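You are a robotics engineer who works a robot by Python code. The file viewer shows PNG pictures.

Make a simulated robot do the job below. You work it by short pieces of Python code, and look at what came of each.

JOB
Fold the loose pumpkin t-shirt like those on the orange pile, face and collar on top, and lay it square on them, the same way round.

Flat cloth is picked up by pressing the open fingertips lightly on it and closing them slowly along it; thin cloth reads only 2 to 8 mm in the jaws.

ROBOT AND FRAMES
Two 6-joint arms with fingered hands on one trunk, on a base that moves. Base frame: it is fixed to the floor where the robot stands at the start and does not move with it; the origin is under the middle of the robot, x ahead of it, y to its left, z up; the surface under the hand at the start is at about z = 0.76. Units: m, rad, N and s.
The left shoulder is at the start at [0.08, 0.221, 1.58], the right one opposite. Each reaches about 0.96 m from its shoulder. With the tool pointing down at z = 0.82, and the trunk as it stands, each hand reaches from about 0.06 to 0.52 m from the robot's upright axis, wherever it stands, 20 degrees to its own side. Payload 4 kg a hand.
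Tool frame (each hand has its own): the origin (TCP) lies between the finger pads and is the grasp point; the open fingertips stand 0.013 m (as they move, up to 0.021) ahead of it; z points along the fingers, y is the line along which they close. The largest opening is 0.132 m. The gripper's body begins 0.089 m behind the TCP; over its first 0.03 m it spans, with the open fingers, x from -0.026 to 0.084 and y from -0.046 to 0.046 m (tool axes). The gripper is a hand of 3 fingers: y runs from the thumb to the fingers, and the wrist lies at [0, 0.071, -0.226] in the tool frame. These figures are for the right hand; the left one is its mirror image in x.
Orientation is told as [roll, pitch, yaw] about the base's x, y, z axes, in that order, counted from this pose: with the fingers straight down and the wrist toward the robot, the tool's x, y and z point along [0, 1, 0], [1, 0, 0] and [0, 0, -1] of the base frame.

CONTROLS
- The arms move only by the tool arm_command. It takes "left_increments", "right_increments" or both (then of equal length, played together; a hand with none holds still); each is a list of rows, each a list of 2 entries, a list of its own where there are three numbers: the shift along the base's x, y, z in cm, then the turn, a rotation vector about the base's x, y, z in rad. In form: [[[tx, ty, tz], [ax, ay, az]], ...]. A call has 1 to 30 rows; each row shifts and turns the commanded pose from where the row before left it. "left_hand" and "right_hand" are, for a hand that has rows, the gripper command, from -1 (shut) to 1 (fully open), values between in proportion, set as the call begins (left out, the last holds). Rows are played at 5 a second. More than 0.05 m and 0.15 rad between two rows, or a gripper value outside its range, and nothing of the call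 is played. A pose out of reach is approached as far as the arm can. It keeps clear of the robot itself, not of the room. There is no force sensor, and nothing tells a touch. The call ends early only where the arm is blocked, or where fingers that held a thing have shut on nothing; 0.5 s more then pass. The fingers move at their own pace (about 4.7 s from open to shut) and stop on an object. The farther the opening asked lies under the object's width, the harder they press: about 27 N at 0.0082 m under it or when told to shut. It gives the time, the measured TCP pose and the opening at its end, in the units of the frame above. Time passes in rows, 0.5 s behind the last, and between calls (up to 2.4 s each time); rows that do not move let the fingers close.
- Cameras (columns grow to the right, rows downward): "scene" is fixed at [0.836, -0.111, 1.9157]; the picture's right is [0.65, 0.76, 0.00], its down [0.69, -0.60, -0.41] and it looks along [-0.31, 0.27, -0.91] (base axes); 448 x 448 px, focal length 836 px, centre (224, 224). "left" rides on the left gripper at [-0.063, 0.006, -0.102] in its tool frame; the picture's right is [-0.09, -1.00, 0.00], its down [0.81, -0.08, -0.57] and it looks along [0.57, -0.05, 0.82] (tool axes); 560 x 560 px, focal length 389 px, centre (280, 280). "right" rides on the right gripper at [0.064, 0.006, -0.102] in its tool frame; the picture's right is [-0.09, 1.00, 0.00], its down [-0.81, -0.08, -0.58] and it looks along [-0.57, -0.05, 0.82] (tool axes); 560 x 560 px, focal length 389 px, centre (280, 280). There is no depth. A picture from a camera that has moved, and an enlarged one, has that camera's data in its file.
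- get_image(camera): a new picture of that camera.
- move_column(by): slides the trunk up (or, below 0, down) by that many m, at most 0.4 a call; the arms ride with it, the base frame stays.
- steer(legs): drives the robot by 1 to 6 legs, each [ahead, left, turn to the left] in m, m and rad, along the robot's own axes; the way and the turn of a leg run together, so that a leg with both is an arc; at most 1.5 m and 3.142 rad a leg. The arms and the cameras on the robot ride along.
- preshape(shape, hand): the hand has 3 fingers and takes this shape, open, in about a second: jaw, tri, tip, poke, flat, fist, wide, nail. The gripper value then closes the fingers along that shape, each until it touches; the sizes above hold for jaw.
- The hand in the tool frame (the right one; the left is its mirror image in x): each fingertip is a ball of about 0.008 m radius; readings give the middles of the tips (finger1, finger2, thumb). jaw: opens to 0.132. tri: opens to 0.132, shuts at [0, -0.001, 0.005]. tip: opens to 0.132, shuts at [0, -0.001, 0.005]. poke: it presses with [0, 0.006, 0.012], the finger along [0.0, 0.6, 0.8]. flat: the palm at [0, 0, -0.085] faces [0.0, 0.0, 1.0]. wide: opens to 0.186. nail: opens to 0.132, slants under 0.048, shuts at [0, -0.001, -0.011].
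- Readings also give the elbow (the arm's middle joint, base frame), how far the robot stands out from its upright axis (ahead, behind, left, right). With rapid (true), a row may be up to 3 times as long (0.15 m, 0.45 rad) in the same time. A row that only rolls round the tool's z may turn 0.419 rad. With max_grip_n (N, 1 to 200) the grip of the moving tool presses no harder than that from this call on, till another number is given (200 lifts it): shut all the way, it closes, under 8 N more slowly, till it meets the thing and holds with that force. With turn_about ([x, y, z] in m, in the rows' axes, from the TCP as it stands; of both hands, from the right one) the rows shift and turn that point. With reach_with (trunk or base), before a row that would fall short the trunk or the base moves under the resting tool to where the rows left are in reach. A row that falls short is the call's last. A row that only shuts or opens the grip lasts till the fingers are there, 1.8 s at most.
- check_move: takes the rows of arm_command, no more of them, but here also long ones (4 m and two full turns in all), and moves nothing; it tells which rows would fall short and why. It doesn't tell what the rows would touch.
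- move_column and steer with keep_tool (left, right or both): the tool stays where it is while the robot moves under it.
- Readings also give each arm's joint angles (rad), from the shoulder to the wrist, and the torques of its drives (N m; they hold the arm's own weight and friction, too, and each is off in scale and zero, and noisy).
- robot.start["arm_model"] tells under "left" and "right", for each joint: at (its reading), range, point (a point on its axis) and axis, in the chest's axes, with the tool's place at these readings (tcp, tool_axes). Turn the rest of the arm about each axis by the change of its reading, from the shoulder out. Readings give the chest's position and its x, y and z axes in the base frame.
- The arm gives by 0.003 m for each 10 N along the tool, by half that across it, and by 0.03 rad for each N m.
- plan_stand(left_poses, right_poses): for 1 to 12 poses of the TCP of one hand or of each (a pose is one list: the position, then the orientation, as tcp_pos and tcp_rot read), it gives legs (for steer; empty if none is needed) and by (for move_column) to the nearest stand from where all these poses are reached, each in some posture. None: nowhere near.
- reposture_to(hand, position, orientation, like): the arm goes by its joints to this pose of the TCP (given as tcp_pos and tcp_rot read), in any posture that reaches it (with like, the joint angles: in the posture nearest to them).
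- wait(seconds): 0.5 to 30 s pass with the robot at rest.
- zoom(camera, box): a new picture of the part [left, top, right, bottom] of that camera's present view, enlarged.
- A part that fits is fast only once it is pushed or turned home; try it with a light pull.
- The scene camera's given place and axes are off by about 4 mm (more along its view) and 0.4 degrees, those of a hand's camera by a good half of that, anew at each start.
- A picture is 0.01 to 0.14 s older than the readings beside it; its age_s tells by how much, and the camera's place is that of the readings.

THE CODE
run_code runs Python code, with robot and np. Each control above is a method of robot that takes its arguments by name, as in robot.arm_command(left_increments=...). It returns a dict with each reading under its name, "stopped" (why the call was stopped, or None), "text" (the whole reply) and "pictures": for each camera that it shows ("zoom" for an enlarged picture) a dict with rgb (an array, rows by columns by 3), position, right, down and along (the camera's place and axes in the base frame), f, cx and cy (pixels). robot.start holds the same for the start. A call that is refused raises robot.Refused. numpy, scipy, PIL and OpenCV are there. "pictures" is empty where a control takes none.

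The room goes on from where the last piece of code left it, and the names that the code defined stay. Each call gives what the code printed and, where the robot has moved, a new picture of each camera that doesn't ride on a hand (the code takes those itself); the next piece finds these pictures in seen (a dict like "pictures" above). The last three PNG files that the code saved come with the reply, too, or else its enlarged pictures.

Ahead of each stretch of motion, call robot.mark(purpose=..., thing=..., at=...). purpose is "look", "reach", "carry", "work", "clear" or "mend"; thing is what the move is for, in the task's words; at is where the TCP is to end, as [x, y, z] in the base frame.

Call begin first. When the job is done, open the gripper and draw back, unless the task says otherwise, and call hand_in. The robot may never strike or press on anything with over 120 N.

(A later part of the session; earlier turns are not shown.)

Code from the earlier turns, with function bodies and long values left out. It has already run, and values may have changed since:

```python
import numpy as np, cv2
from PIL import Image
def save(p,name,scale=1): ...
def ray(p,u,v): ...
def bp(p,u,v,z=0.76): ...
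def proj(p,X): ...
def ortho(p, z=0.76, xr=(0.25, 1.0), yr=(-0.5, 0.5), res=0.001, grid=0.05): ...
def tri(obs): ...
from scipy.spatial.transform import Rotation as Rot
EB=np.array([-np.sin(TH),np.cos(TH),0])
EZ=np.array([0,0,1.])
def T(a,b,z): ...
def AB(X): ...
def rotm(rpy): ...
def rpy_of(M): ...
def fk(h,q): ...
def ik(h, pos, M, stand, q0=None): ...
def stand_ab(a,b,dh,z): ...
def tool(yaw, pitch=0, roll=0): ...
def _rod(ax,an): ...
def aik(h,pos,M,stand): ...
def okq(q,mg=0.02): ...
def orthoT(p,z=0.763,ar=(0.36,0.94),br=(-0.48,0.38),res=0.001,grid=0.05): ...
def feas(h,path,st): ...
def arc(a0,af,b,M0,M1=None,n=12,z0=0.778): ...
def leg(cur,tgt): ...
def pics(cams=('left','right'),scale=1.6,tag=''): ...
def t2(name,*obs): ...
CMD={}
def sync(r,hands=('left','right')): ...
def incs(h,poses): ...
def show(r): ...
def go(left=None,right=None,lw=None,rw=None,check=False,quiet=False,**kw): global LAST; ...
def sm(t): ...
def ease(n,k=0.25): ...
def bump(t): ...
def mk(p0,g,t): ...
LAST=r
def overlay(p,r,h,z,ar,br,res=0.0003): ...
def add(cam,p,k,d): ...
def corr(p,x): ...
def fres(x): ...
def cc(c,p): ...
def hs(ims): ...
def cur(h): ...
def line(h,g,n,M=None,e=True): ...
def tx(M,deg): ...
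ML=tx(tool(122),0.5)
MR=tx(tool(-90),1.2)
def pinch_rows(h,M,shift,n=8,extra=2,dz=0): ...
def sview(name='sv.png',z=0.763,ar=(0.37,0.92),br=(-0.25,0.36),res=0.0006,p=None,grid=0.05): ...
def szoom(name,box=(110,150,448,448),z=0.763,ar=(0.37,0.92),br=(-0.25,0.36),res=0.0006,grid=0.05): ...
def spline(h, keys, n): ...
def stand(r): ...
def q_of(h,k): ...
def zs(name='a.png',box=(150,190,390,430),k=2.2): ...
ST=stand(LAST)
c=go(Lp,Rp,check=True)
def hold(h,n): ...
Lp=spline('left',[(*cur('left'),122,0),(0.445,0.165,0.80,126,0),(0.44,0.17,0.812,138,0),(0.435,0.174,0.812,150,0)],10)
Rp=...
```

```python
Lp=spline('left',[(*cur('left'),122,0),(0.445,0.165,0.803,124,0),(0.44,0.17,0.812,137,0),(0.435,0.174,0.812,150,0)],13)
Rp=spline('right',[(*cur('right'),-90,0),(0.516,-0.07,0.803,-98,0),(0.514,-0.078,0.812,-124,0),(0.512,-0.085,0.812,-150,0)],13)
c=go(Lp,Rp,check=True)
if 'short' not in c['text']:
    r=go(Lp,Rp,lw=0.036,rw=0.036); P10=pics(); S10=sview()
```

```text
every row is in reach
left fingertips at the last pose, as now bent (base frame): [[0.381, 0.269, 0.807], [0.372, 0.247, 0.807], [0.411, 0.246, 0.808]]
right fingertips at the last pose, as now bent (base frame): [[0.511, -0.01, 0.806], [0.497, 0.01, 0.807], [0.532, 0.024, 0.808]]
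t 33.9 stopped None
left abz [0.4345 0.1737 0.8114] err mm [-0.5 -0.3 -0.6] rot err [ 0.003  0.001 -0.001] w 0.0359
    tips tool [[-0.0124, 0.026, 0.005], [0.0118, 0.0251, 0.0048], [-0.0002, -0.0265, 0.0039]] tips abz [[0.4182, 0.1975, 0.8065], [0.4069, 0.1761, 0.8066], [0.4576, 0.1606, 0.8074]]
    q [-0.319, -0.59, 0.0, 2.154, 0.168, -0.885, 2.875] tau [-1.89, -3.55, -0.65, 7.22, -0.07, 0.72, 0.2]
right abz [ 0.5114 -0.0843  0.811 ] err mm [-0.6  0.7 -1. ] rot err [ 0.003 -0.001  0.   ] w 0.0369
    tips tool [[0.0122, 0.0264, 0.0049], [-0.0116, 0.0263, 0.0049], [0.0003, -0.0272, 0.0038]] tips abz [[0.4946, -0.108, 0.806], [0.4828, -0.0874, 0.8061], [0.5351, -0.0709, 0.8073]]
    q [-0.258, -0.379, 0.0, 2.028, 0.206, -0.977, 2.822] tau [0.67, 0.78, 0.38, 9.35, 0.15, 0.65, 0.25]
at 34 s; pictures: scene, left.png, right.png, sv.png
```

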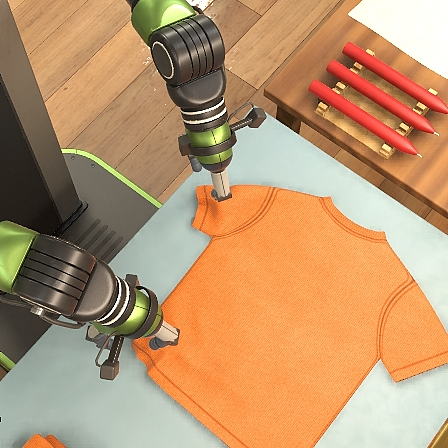

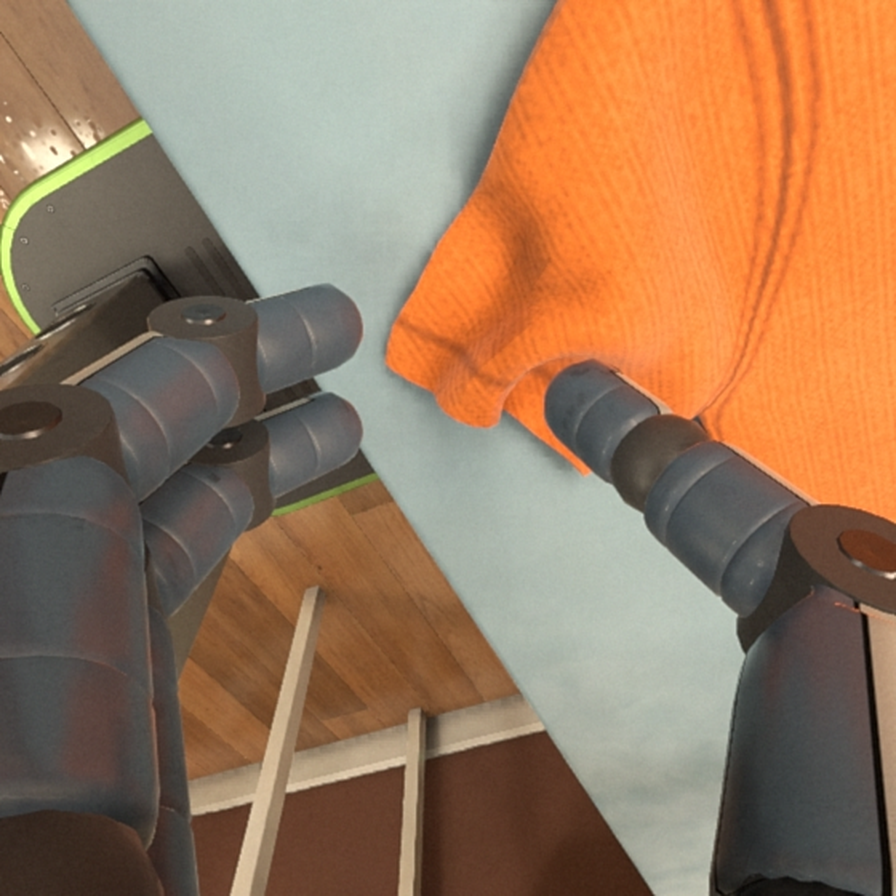

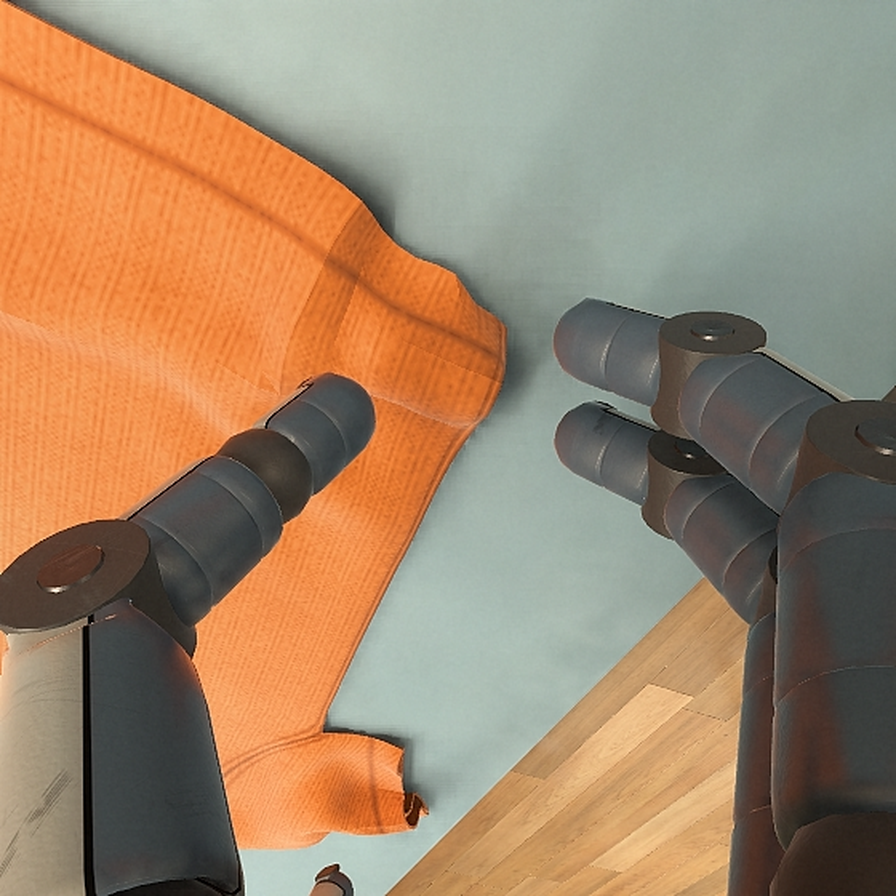

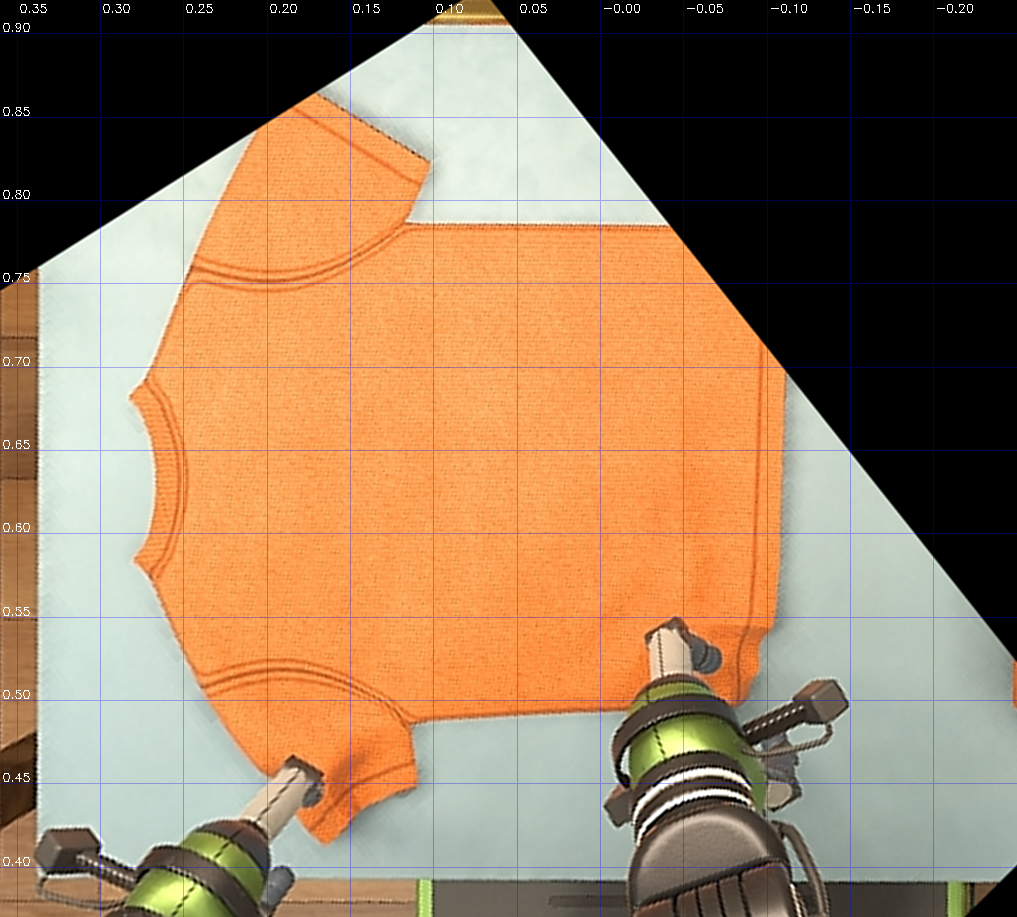

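```python
Image.fromarray(hs([overlay(cc('left',P10['left']),LAST,'left',0.766,(0.38,0.56),(0.07,0.25)),overlay(cc('right',P10['right']),LAST,'right',0.766,(0.44,0.62),(-0.16,0.02))])).save('ov.png')
za=zs('a.png',(180,170,260,250),2); zb=zs('b.png',(120,315,200,395),2)
```

```text
at 34 s; pictures: ov.png, a.png, b.png
```

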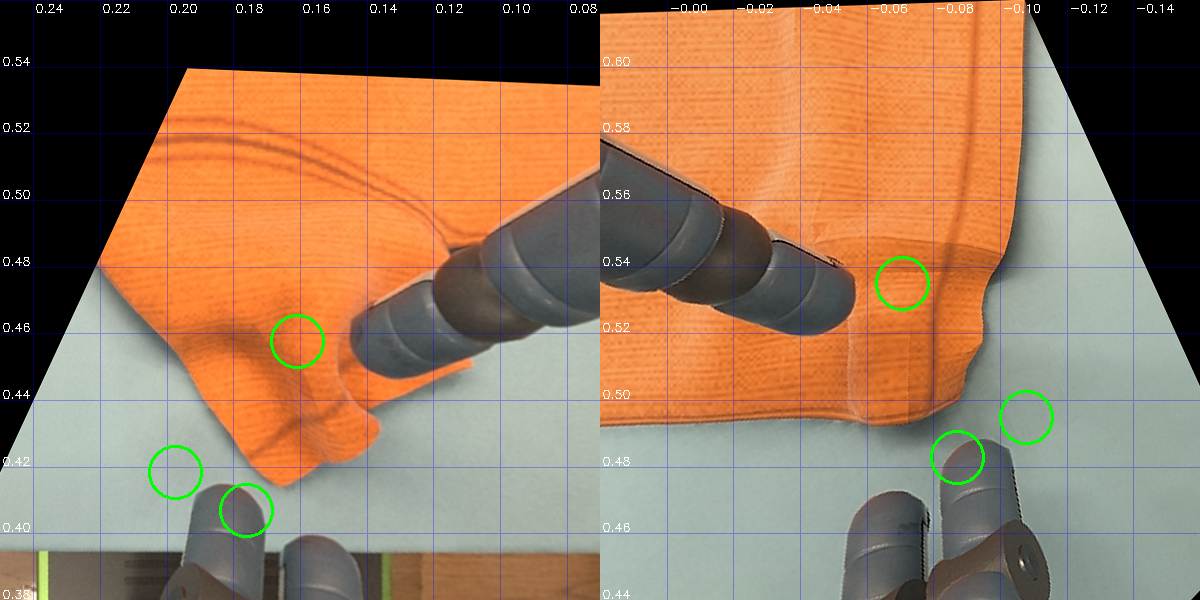

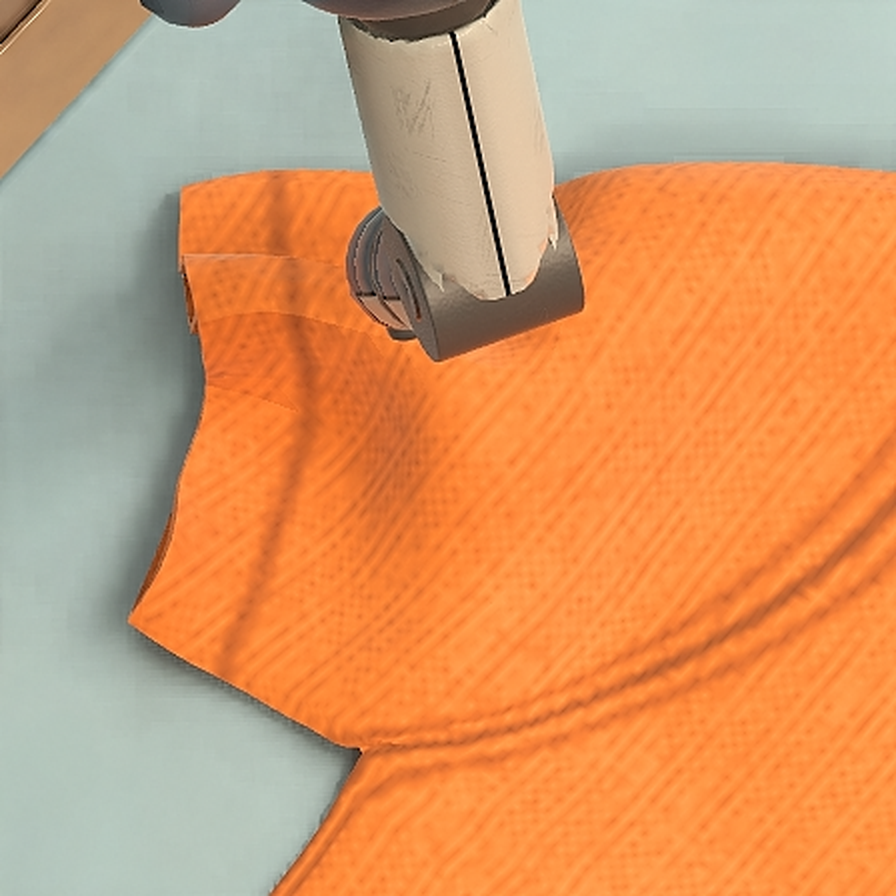

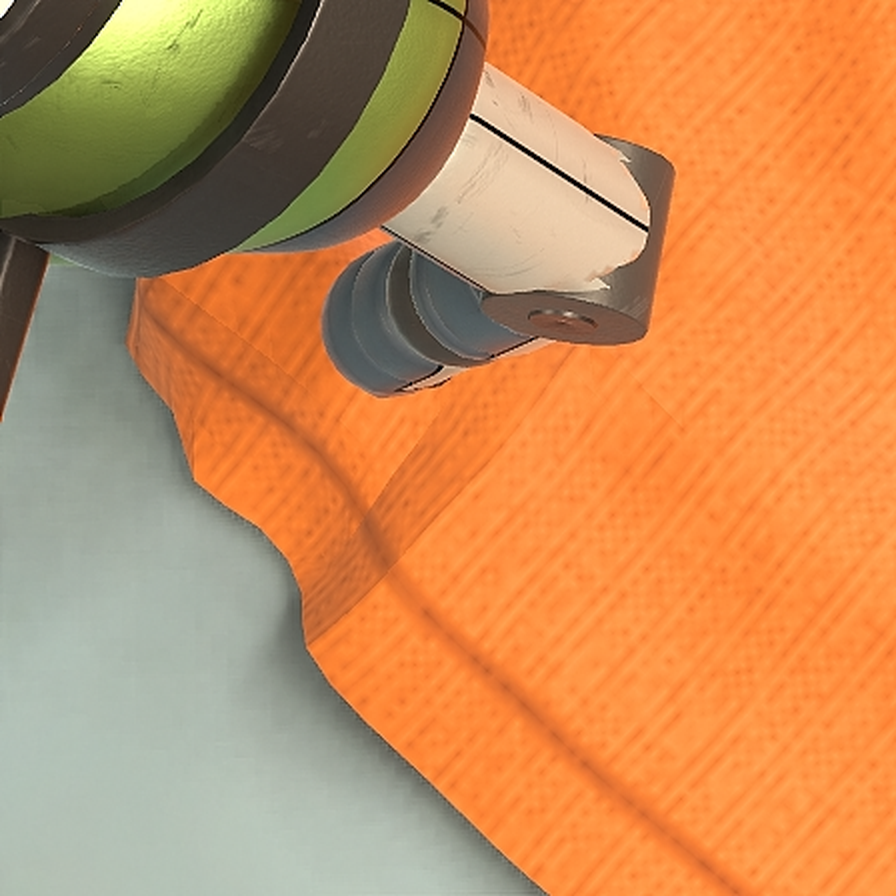

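```python
def lean(yaw,l,pitch=0): return Rot.from_rotvec(-EB*np.radians(pitch)).as_matrix()@tool(yaw)@_rod([0,1,0],np.radians(l))
for yaw in (170,180,195):
  for l in (-30,-20,-10,10,20):
    out=[]
    for a,z,p in [(0.44,0.775,0),(0.55,0.86,-22),(0.64,0.79,-40)]:
        r=aik('left',T(a,0.175,z),lean(yaw,l,p),ST); out.append(None if r is None else np.round(r[0][0][[3,4,5,6]],2))
    print(yaw,l,np.round(AB(lean(yaw,l)[:,2]),2),out)
for yaw in (190,200,210):
    print(yaw,[q_of('left',k) for k in [(0.44,0.175,0.775,yaw,0),(0.55,0.175,0.86,yaw,-22),(0.64,0.175,0.79,yaw-20,-40),(0.82,0.175,0.775,yaw,0)]])
```

```text
170 -30 [ 0.09  0.49 -0.87] [array([ 1.84, -0.85, -1.29, -2.39]), array([ 1.82, -0.44, -1.56, -3.1 ]), array([ 1.05, -0.29, -1.44,  3.07])]
170 -20 [ 0.06  0.34 -0.94] [array([ 1.94, -0.72, -1.13, -2.43]), array([ 1.87, -0.28, -1.55, -3.1 ]), array([ 1.07, -0.16, -1.45,  3.09])]
170 -10 [ 0.03  0.17 -0.98] [array([ 2.  , -0.53, -0.95, -2.54]), array([ 1.9 , -0.12, -1.55, -3.09]), array([ 1.07, -0.02, -1.46,  3.11])]
170 10 [-0.03 -0.17 -0.98] [array([ 2.03,  0.17, -0.75, -3.13]), array([ 1.89,  0.22, -1.53, -3.09]), array([ 1.04,  0.25, -1.45, -3.13])]
170 20 [-0.06 -0.34 -0.94] [array([ 1.99,  0.55, -0.83,  2.82]), array([ 1.86,  0.38, -1.52, -3.09]), array([ 1.  ,  0.38, -1.43, -3.12])]
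180 -30 [ 0.    0.5  -0.87] [array([ 1.8 , -0.85, -1.41, -2.3 ]), array([ 1.74, -0.53, -1.63, -2.97]), array([ 0.88, -0.39, -1.45, -3.04])]
180 -20 [ 0.    0.34 -0.94] [array([ 1.91, -0.75, -1.26, -2.3 ]), array([ 1.81, -0.38, -1.61, -2.95]), array([ 0.96, -0.26, -1.47, -3.02])]
180 -10 [ 0.    0.17 -0.98] [array([ 1.98, -0.62, -1.08, -2.34]), array([ 1.87, -0.23, -1.59, -2.93]), array([ 1.02, -0.13, -1.47, -3.  ])]
180 10 [-0.   -0.17 -0.98] [array([ 2.03, -0.08, -0.73, -2.75]), array([ 1.92,  0.09, -1.52, -2.91]), array([ 1.09,  0.13, -1.45, -2.96])]
180 20 [-0.   -0.34 -0.94] [array([ 2.01,  0.37, -0.71,  3.12]), array([ 1.91,  0.26, -1.48, -2.92]), array([ 1.1 ,  0.27, -1.43, -2.94])]
195 -30 [-0.13  0.48 -0.87] [array([ 1.74, -0.84, -1.58, -2.18]), array([ 1.6 , -0.63, -1.75, -2.78]), array([ 0.47, -0.51, -1.43, -2.75])]
195 -20 [-0.09  0.33 -0.94] [array([ 1.86, -0.77, -1.44, -2.14]), array([ 1.71, -0.51, -1.72, -2.74]), array([ 0.73, -0.4 , -1.49, -2.77])]
195 -10 [-0.04  0.17 -0.98] [array([ 1.95, -0.69, -1.27, -2.11]), array([ 1.81, -0.38, -1.67, -2.71]), array([ 0.9 , -0.28, -1.51, -2.76])]
195 10 [ 0.04 -0.17 -0.98] [array([ 2.03, -0.42, -0.83, -2.21]), array([ 1.94, -0.1 , -1.54, -2.65]), array([ 1.12, -0.04, -1.48, -2.7 ])]
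195 20 [ 0.09 -0.33 -0.94] [array([ 2.02, -0.09, -0.62, -2.5 ]), array([ 1.97,  0.06, -1.46, -2.65]), array([ 1.2 ,  0.08, -1.45, -2.67])]
190 [array([-0.56, -0.53,  0.  ,  2.01, -0.54, -1.  , -2.22]), array([-0.27, -0.03,  0.  ,  1.89, -0.19, -1.59, -2.75]), array([-0.14,  0.4 ,  0.  ,  1.06,  0.11, -1.46,  3.13]), array([-0.18,  0.49,  0.  ,  0.9 , -0.33, -0.75, -2.62])]
200 [array([-0.61, -0.51,  0.  ,  2.  , -0.62, -1.13, -2.02]), array([-0.29, -0.02,  0.  ,  1.87, -0.29, -1.64, -2.6 ]), array([-0.16,  0.4 ,  0.  ,  1.06,  0.  , -1.47, -2.98]), array([-0.2 ,  0.51,  0.  ,  0.86, -0.48, -0.82, -2.36])]
210 [array([-0.64, -0.48,  0.  ,  1.98, -0.67, -1.26, -1.85]), array([-0.32,  0.  ,  0.  ,  1.84, -0.39, -1.71, -2.45]), array([-0.18,  0.42,  0.  ,  1.04, -0.11, -1.49, -2.81]), array([-0.22,  0.54,  0.  ,  0.81, -0.59, -0.89, -2.13])]
at 34 s; pictures: none, as the robot has not moved
```

```python
def fkw(h,q,r=None):
    r=r or LAST; C=np.array(r['chest axes']).T; c=np.array(r['chest position'])
    p,M,pts=fk(h,q); U,_,Vt=np.linalg.svd(C@M); return c+C@p,U@Vt
def jpath(h,goal,M,n,q1=None,lift=0.0):
    q0=np.array(LAST[h+'_joint angles'])
    if q1 is None: q1=aik(h,T(*goal),M,stand(LAST))[0][0]
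    p0,M0=fkw(h,q0); p1,M1=fkw(h,q1)
    d0=CMD[h][0]-p0; d1=T(*goal)-p1; r0=Rot.from_matrix(CMD[h][1]@M0.T).as_rotvec(); r1=Rot.from_matrix(M@M1.T).as_rotvec()
    out=[]
    for t in ease(n,0.15):
        p,N=fkw(h,q0+(q1-q0)*t)
        out.append((p+d0*(1-t)+d1*t+EZ*lift*np.sin(np.pi*t),Rot.from_rotvec(r0*(1-t)+r1*t).as_matrix()@N))
    return out
ML=tx(tool(200),0.8); MR=tx(tool(-150),1.0)
Lp=jpath('left',[0.4485,0.171,0.805],ML,20,lift=0.01)
print(np.array([AB(p) for p,_ in Lp]).round(3).tolist())
print(max(np.linalg.norm(x[1]) for x in incs('left',Lp)),max(np.linalg.norm(x[0]) for x in incs('left',Lp)))
Rp=line('right',[0.509,-0.0795,0.805],20,MR)
c=go(Lp,Rp,check=True)
```

```text
[[0.44, 0.183, 0.812], [0.449, 0.199, 0.815], [0.466, 0.217, 0.822], [0.488, 0.232, 0.835], [0.511, 0.237, 0.852], [0.533, 0.234, 0.869], [0.552, 0.223, 0.886], [0.565, 0.204, 0.899], [0.573, 0.181, 0.907], [0.574, 0.156, 0.909], [0.569, 0.132, 0.905], [0.558, 0.112, 0.896], [0.542, 0.097, 0.882], [0.523, 0.091, 0.865], [0.503, 0.093, 0.846], [0.484, 0.104, 0.83], [0.468, 0.123, 0.816], [0.456, 0.144, 0.808], [0.451, 0.161, 0.805], [0.448, 0.171, 0.805]]
0.3219832245988459 2.9583714019918097
every row is in reach
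left fingertips at the last pose, as now bent (base frame): [[0.38, 0.248, 0.8], [0.393, 0.228, 0.8], [0.432, 0.265, 0.8]]
right fingertips at the last pose, as now bent (base frame): [[0.503, -0.009, 0.8], [0.488, 0.009, 0.8], [0.536, 0.035, 0.8]]
at 34 s; pictures: scene
```

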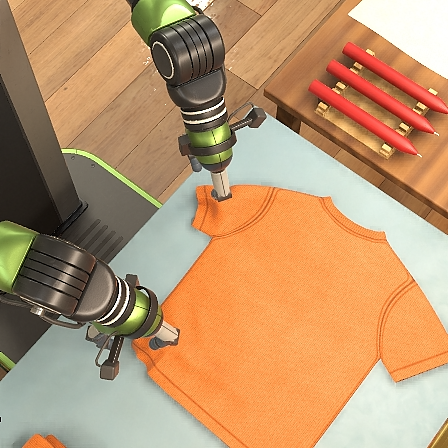

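```python
robot.mark(purpose='reach',thing='near cuff and hem corner of the t-shirt, across the edge',at=T(0.4485,0.171,0.775).tolist())
Lp=jpath('left',[0.4485,0.171,0.805],ML,22,lift=0.01); Rp=line('right',[0.509,-0.0795,0.805],22,MR)
r=go(Lp,Rp,rapid=True)
P11=pics()
Image.fromarray(hs([overlay(cc('left',P11['left']),LAST,'left',0.766,(0.38,0.56),(0.07,0.25)),overlay(cc('right',P11['right']),LAST,'right',0.766,(0.44,0.62),(-0.16,0.02))])).save('ov.png')
```

```text
t 38.9 stopped None
left abz [0.4484 0.1712 0.8049] err mm [-0.1  0.2 -0.1] rot err [0.005 0.002 0.003] w 0.0359
    tips tool [[-0.0124, 0.026, 0.005], [0.0118, 0.0258, 0.0048], [-0.0002, -0.0265, 0.0039]] tips abz [[0.4196, 0.1738, 0.8003], [0.4282, 0.1512, 0.8004], [0.4731, 0.1805, 0.8006]]
    q [-0.592, -0.482, 0.0, 2.08, -0.579, -1.216, -2.101] tau [-1.08, -1.02, -0.91, 6.32, -0.72, 0.46, 0.21]
right abz [ 0.5086 -0.0789  0.8036] err mm [-0.4  0.6 -1.4] rot err [-0.002 -0.001  0.001] w 0.0369
    tips tool [[0.0122, 0.0264, 0.0049], [-0.0116, 0.0263, 0.0049], [0.0003, -0.0272, 0.0038]] tips abz [[0.4918, -0.1027, 0.7992], [0.48, -0.082, 0.7991], [0.5323, -0.0655, 0.7993]]
    q [-0.29, -0.37, 0.0, 2.004, 0.176, -0.972, 2.859] tau [0.87, 2.12, -0.23, 9.22, 0.14, 0.68, 0.19]
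at 39 s; pictures: scene, left.png, right.png, ov.png
```

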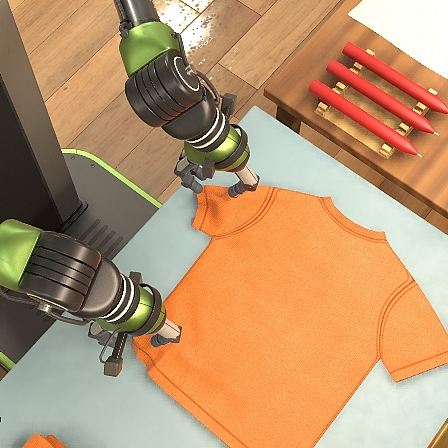

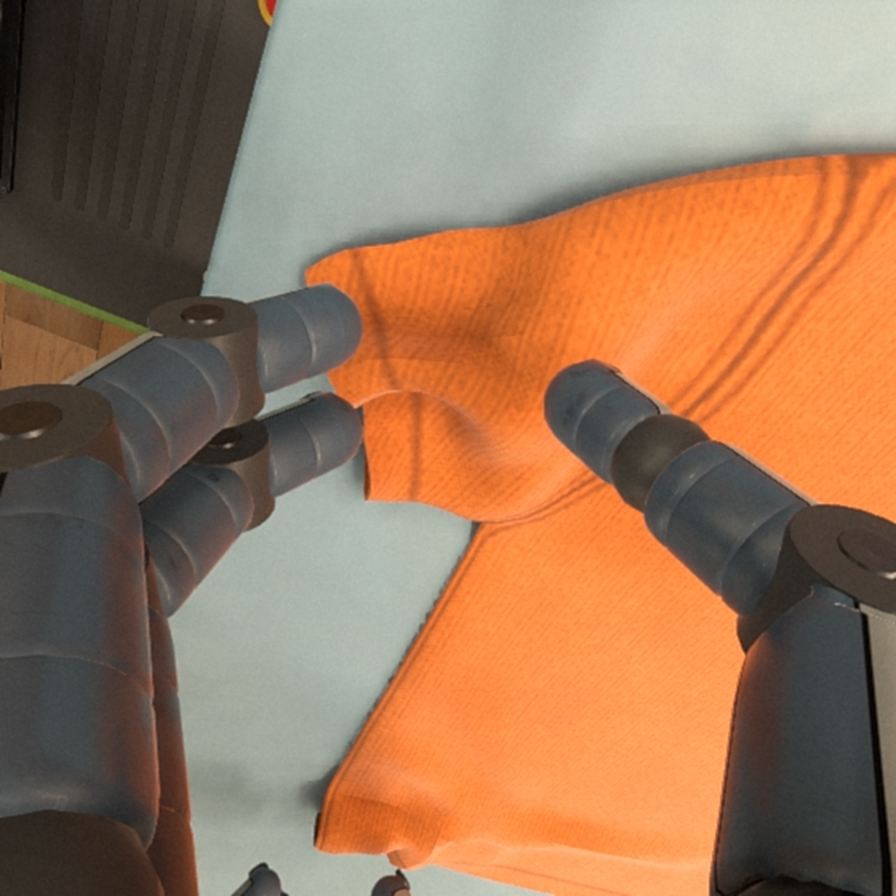

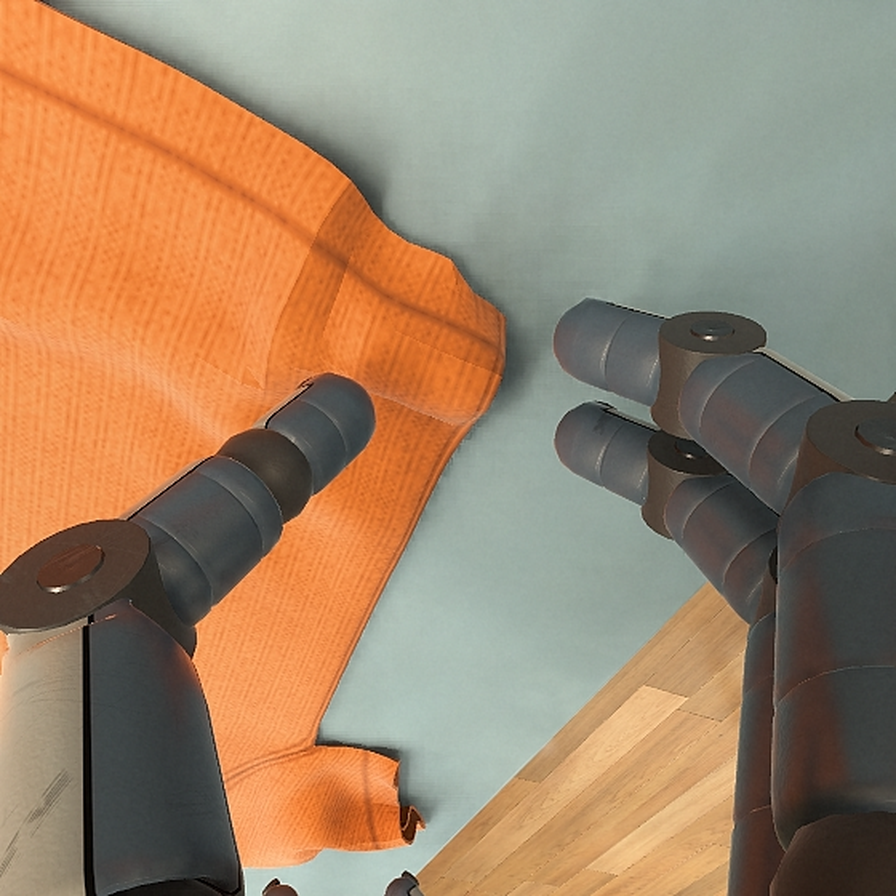

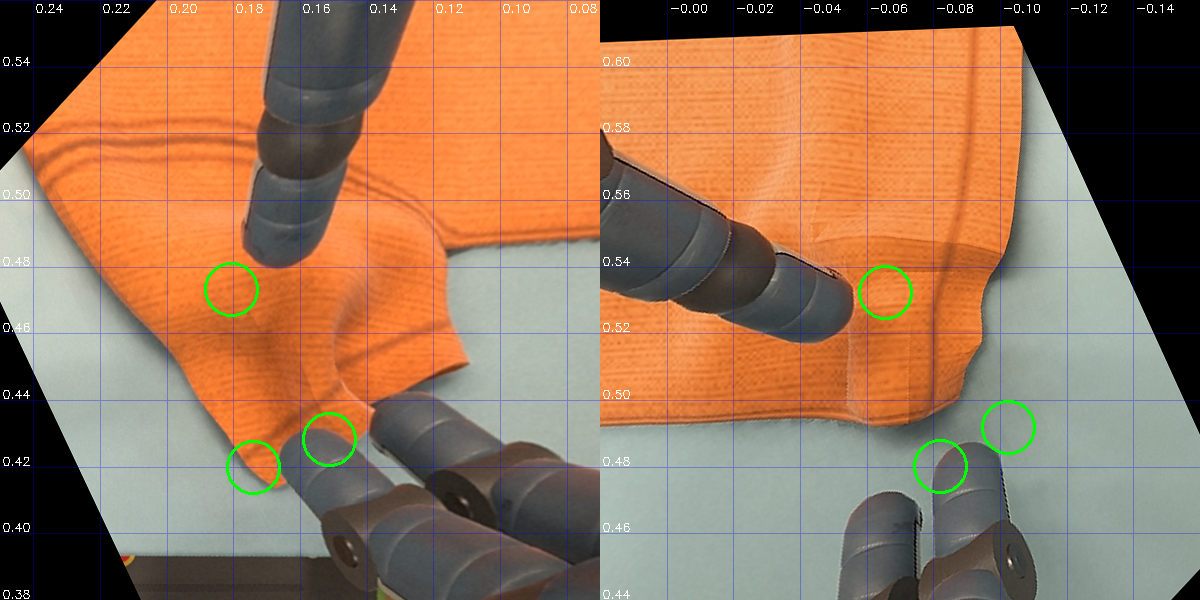

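```python
MR=tx(tool(-150),0.3)
r=go(line('left',[0.447,0.170,0.7745],4,ML),line('right',[0.511,-0.078,0.774],4,MR))
robot.mark(purpose='work',thing='pinch near cuff and hem corner of the t-shirt',at=T(0.462,0.176,0.775).tolist())
r=go(pinch_rows('left',ML,0.016,n=6,extra=3),pinch_rows('right',MR,0.016,n=6,extra=3),lw=0,rw=0)
P12=pics(); S12=sview()
```

```text
t 40.5 stopped None
left abz [0.4477 0.1698 0.7762] err mm [ 0.7 -0.2  1.7] rot err [ 0.003 -0.001  0.001] w 0.0361
    tips tool [[-0.0124, 0.026, 0.005], [0.0121, 0.0252, 0.0045], [-0.0002, -0.0265, 0.0039]] tips abz [[0.419, 0.1725, 0.7715], [0.4281, 0.1498, 0.772], [0.4725, 0.179, 0.772]]
    q [-0.599, -0.471, 0.0, 1.988, -0.6, -1.15, -2.047] tau [-2.07, -2.4, -0.46, 4.75, 0.16, 0.45, 0.24]
right abz [ 0.5111 -0.0771  0.7751] err mm [0.1 0.9 1.1] rot err [ 0.001 -0.006  0.   ] w 0.0359
    tips tool [[0.0122, 0.0264, 0.0049], [-0.0116, 0.0263, 0.0049], [0.0001, -0.0262, 0.0039]] tips abz [[0.4943, -0.1009, 0.7702], [0.4825, -0.0802, 0.7702], [0.5338, -0.0641, 0.7712]]
    q [-0.29, -0.365, 0.0, 1.911, 0.195, -0.873, 2.834] tau [1.26, 0.18, -0.51, 6.57, 0.11, 0.16, 0.14]
t 42.9 stopped None
left abz [0.4629 0.1755 0.7766] err mm [0.8 0.1 2.1] rot err [0.002 0.001 0.003] w 0.0
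    tips tool [[-0.012, 0.0038, 0.0062], [0.012, 0.0071, 0.0049], [0.0, -0.008, 0.0038]] tips abz [[0.4551, 0.1855, 0.7705], [0.4603, 0.1618, 0.7718], [0.4703, 0.1783, 0.7727]]
    q [-0.534, -0.447, 0.0, 1.976, -0.574, -1.124, -2.112] tau [-0.68, -1.8, -0.39, 3.71, -0.37, 0.35, 0.28]
right abz [ 0.5251 -0.0692  0.7753] err mm [0.3 0.8 1.3] rot err [ 0.001 -0.006  0.   ] w 0.0
    tips tool [[0.0121, 0.0047, 0.0063], [-0.012, 0.0039, 0.0055], [-0.0003, -0.0065, 0.0043]] tips abz [[0.5271, -0.082, 0.769], [0.5157, -0.0607, 0.7698], [0.5306, -0.0657, 0.771]]
    q [-0.304, -0.323, 0.0, 1.883, 0.182, -0.881, 2.855] tau [1.41, -0.35, -0.38, 5.84, -0.16, -0.05, 0.23]
at 43 s; pictures: scene, left.png, right.png, sv.png
```

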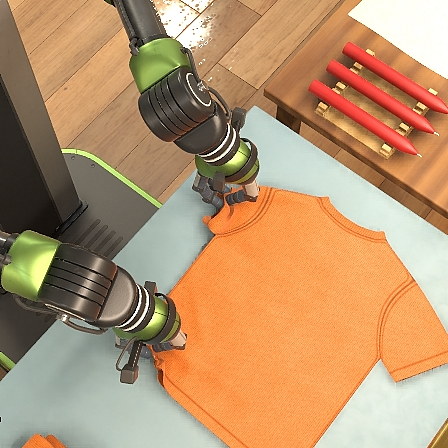

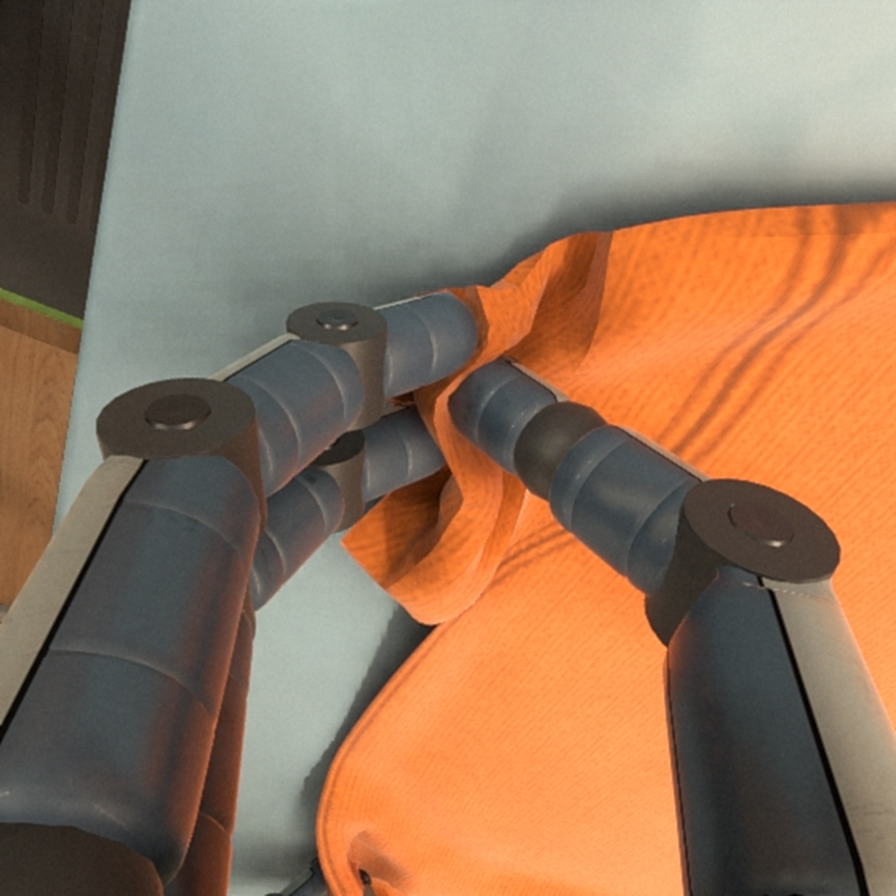

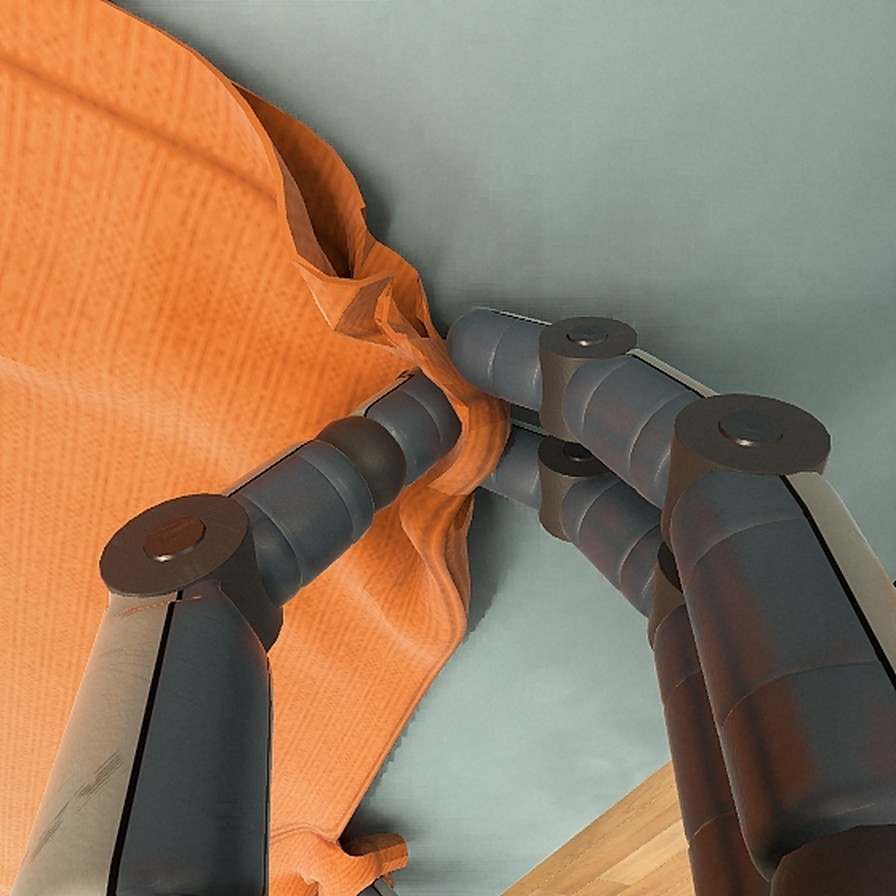

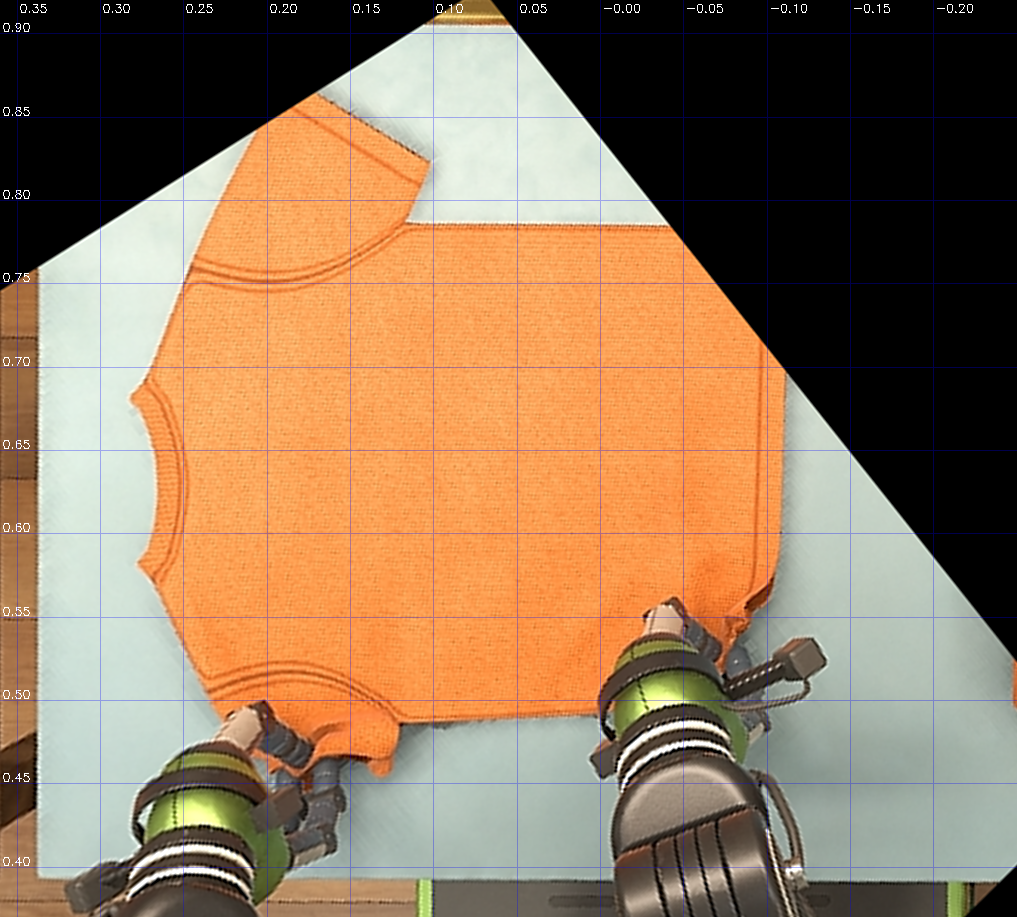

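```python
robot.mark(purpose='work',thing='fold the near side of the t-shirt in',at=T(0.64,0.176,0.788).tolist())
Lp=spline('left',[(*cur('left'),200,0),(0.485,0.178,0.815,198,-9),(0.533,0.18,0.85,194,-20),(0.588,0.18,0.84,191,-31)],11)
Rp=spline('right',[(*cur('right'),-150,0),(0.528,-0.074,0.793,-151,-9),(0.546,-0.078,0.808,-153,-20),(0.568,-0.08,0.806,-155,-31)],11)
c=go(Lp,Rp,check=True)
if 'short' not in c['text']:
    r=go(Lp,Rp); P13=pics(); S13=sview()
```

```text
every row is in reach
left fingertips at the last pose, as now bent (base frame): [[0.534, 0.296, 0.838], [0.541, 0.273, 0.838], [0.548, 0.289, 0.833]]
right fingertips at the last pose, as now bent (base frame): [[0.573, 0.014, 0.799], [0.561, 0.035, 0.805], [0.576, 0.031, 0.798]]
t 45.9 stopped None
left abz [0.5885 0.1802 0.8393] err mm [ 0.5  0.2 -0.7] rot err [ 0.003 -0.     0.002] w 0.0
    tips tool [[-0.012, 0.0038, 0.0062], [0.0121, 0.0061, 0.0054], [0.0, -0.0072, 0.004]] tips abz [[0.5802, 0.1912, 0.8371], [0.5826, 0.1671, 0.8365], [0.5925, 0.1816, 0.8322]]
    q [-0.216, 0.148, 0.0, 1.604, -0.155, -1.632, -2.786] tau [-2.5, 15.53, -0.46, 6.07, -0.23, 0.08, 0.23]
right abz [ 0.568  -0.0799  0.8047] err mm [-0.   0.1 -1.3] rot err [ 0.003 -0.003 -0.001] w 0.0
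    tips tool [[0.0121, 0.0047, 0.0063], [-0.012, 0.0039, 0.0055], [-0.0003, -0.0065, 0.0043]] tips abz [[0.5654, -0.0929, 0.7988], [0.5578, -0.0707, 0.8044], [0.5707, -0.0769, 0.7981]]
    q [-0.171, 0.091, 0.0, 1.567, 0.255, -1.499, 2.958] tau [1.24, 13.34, -0.05, 7.59, 0.26, 0.11, 0.12]
at 46 s; pictures: scene, left.png, right.png, sv.png
```

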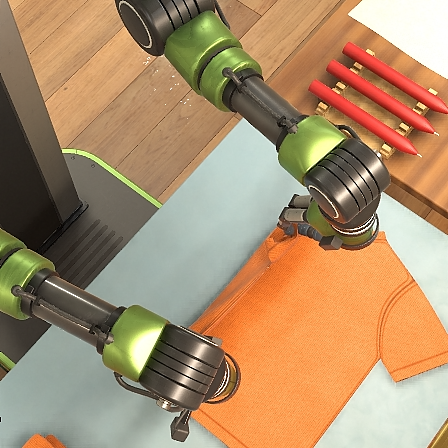

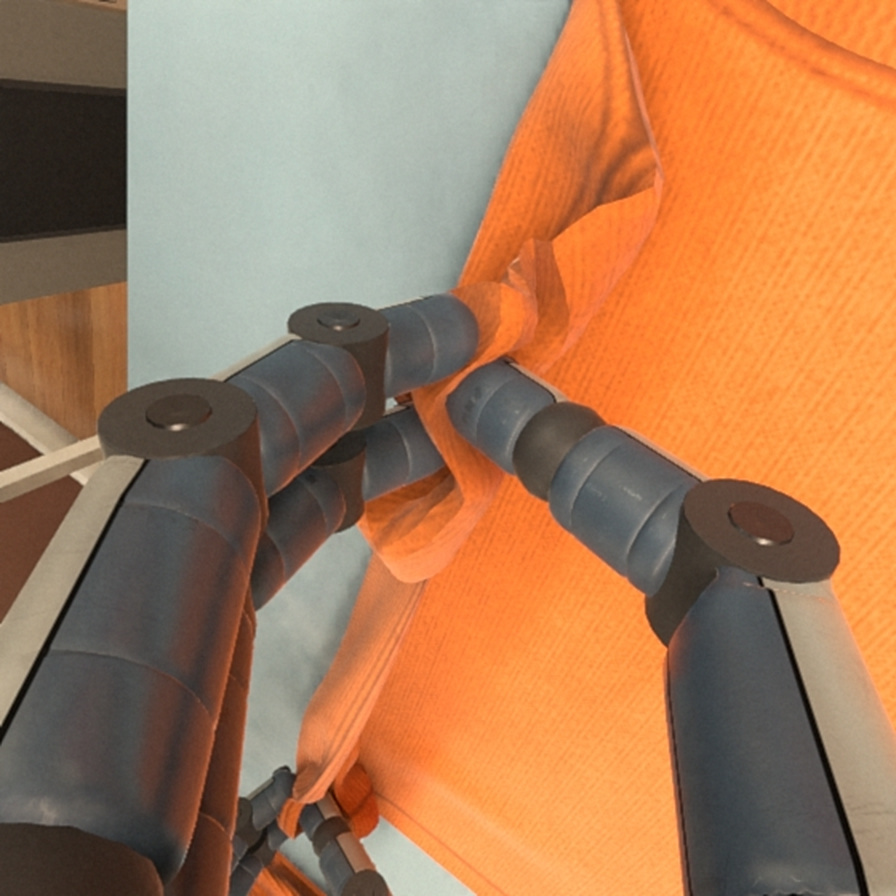

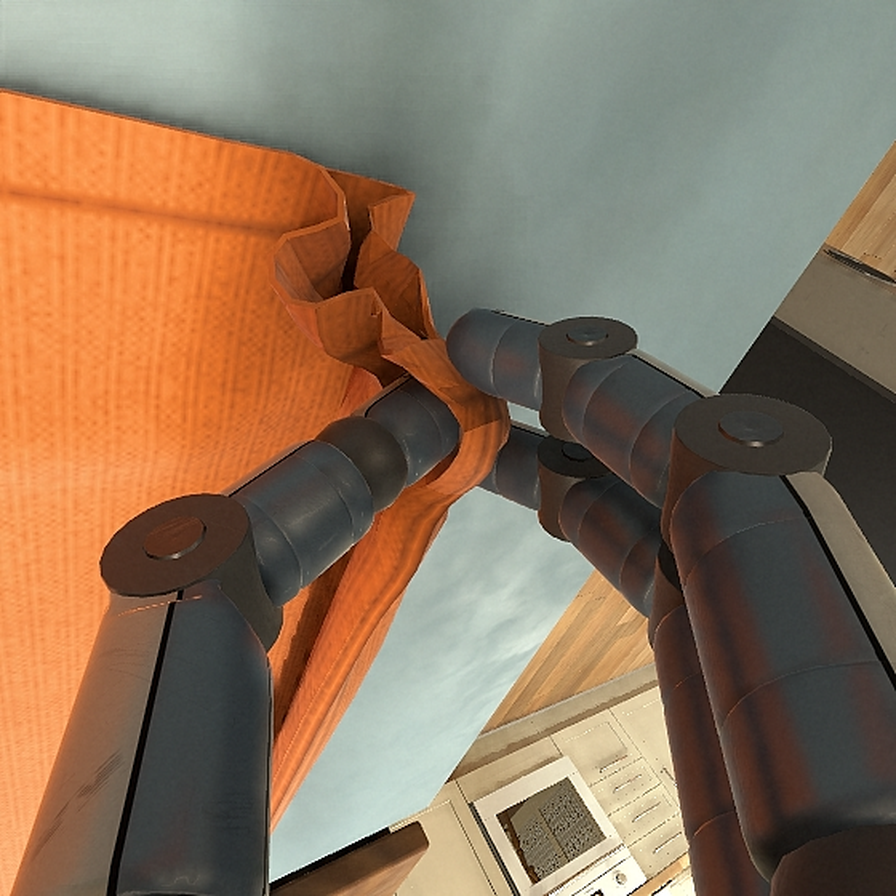

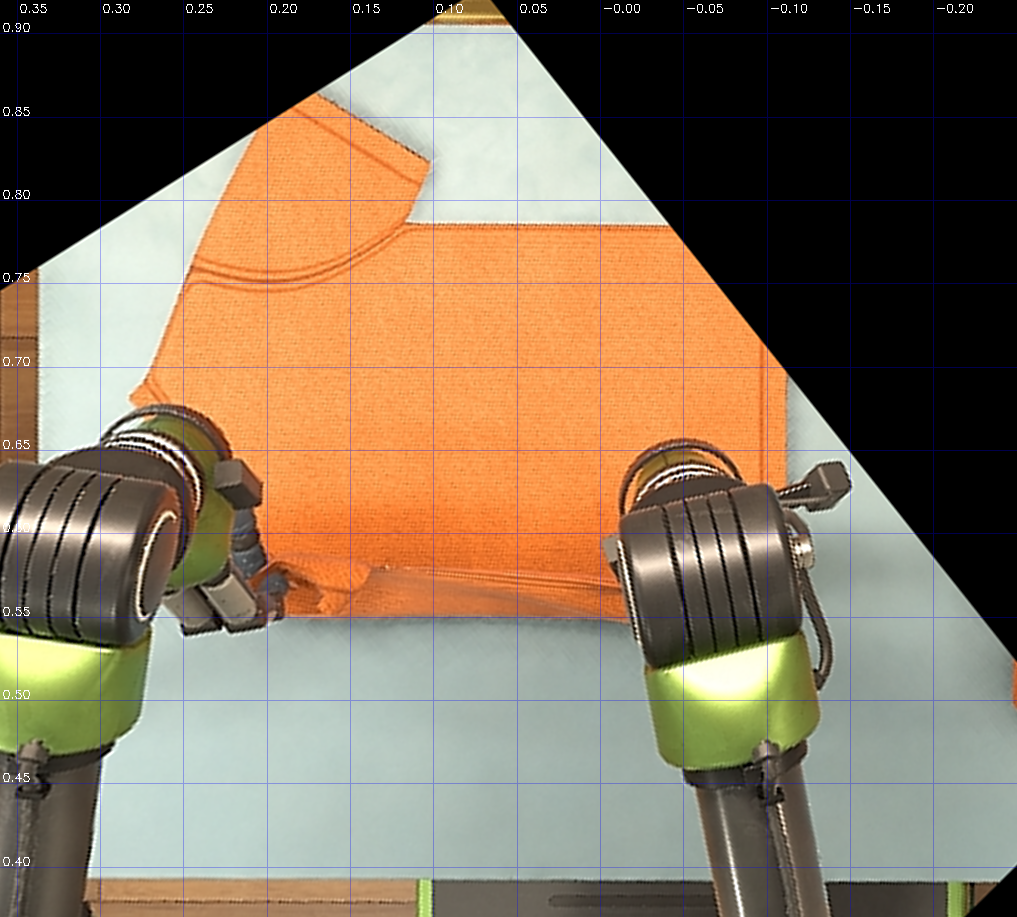

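```python
Image.fromarray(hs([orthoT(cc('left',P13['left']),0.768,(0.5,0.72),(-0.13,0.30),0.0005,0.02),orthoT(cc('right',P13['right']),0.765,(0.5,0.72),(-0.15,0.02),0.0005,0.02)])).save('ov.png')
```

```text
at 46 s; pictures: ov.png
```

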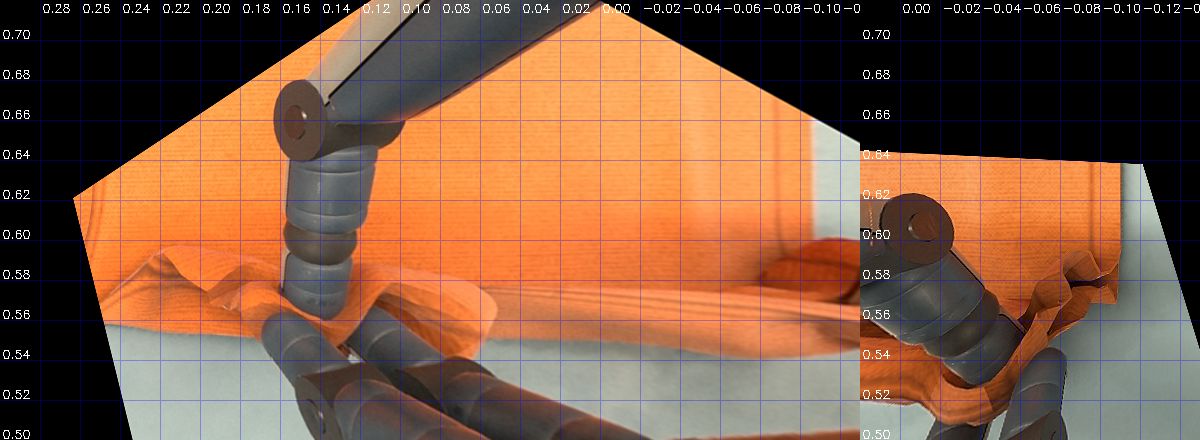

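```python
Lp=spline('left',[(*cur('left'),191,-31),(0.62,0.178,0.817,189,-36),(0.641,0.176,0.793,188,-38)],6)
Rp=spline('right',[(*cur('right'),-155,-31),(0.585,-0.085,0.80,-155,-36),(0.596,-0.089,0.791,-155,-38)],6)
c=go(Lp,Rp,check=True)
if 'short' not in c['text']:
    r=go(Lp,Rp); P14=pics(); S14=sview()
```

```text
every row is in reach
left fingertips at the last pose, as now bent (base frame): [[0.587, 0.302, 0.791], [0.593, 0.279, 0.791], [0.6, 0.294, 0.785]]
right fingertips at the last pose, as now bent (base frame): [[0.601, 0.011, 0.784], [0.59, 0.031, 0.791], [0.604, 0.027, 0.782]]
t 47.8 stopped None
left abz [0.6416 0.1762 0.7923] err mm [ 0.6  0.2 -0.7] rot err [0.002 0.007 0.005] w 0.0
    tips tool [[-0.012, 0.0038, 0.0062], [0.011, 0.0068, 0.0053], [0.0, -0.0072, 0.004]] tips abz [[0.6335, 0.1875, 0.7908], [0.6343, 0.1643, 0.7914], [0.6447, 0.1772, 0.7847]]
    q [-0.183, 0.391, 0.0, 1.105, -0.094, -1.487, -2.838] tau [-1.72, 19.7, 0.49, 5.87, -0.18, 0.21, 0.26]
right abz [ 0.596  -0.0883  0.7892] err mm [-0.   0.7 -1.8] rot err [ 0.     0.    -0.001] w 0.0
    tips tool [[0.0121, 0.0047, 0.0063], [-0.012, 0.0039, 0.0055], [-0.0003, -0.0065, 0.0043]] tips abz [[0.5928, -0.1013, 0.7837], [0.5858, -0.0791, 0.7902], [0.5979, -0.0853, 0.7823]]
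    q [-0.134, 0.246, 0.0, 1.295, 0.274, -1.517, 2.925] tau [2.26, 15.3, -0.65, 7.89, 0.27, 0.02, 0.12]
at 48 s; pictures: scene, left.png, right.png, sv.png
```

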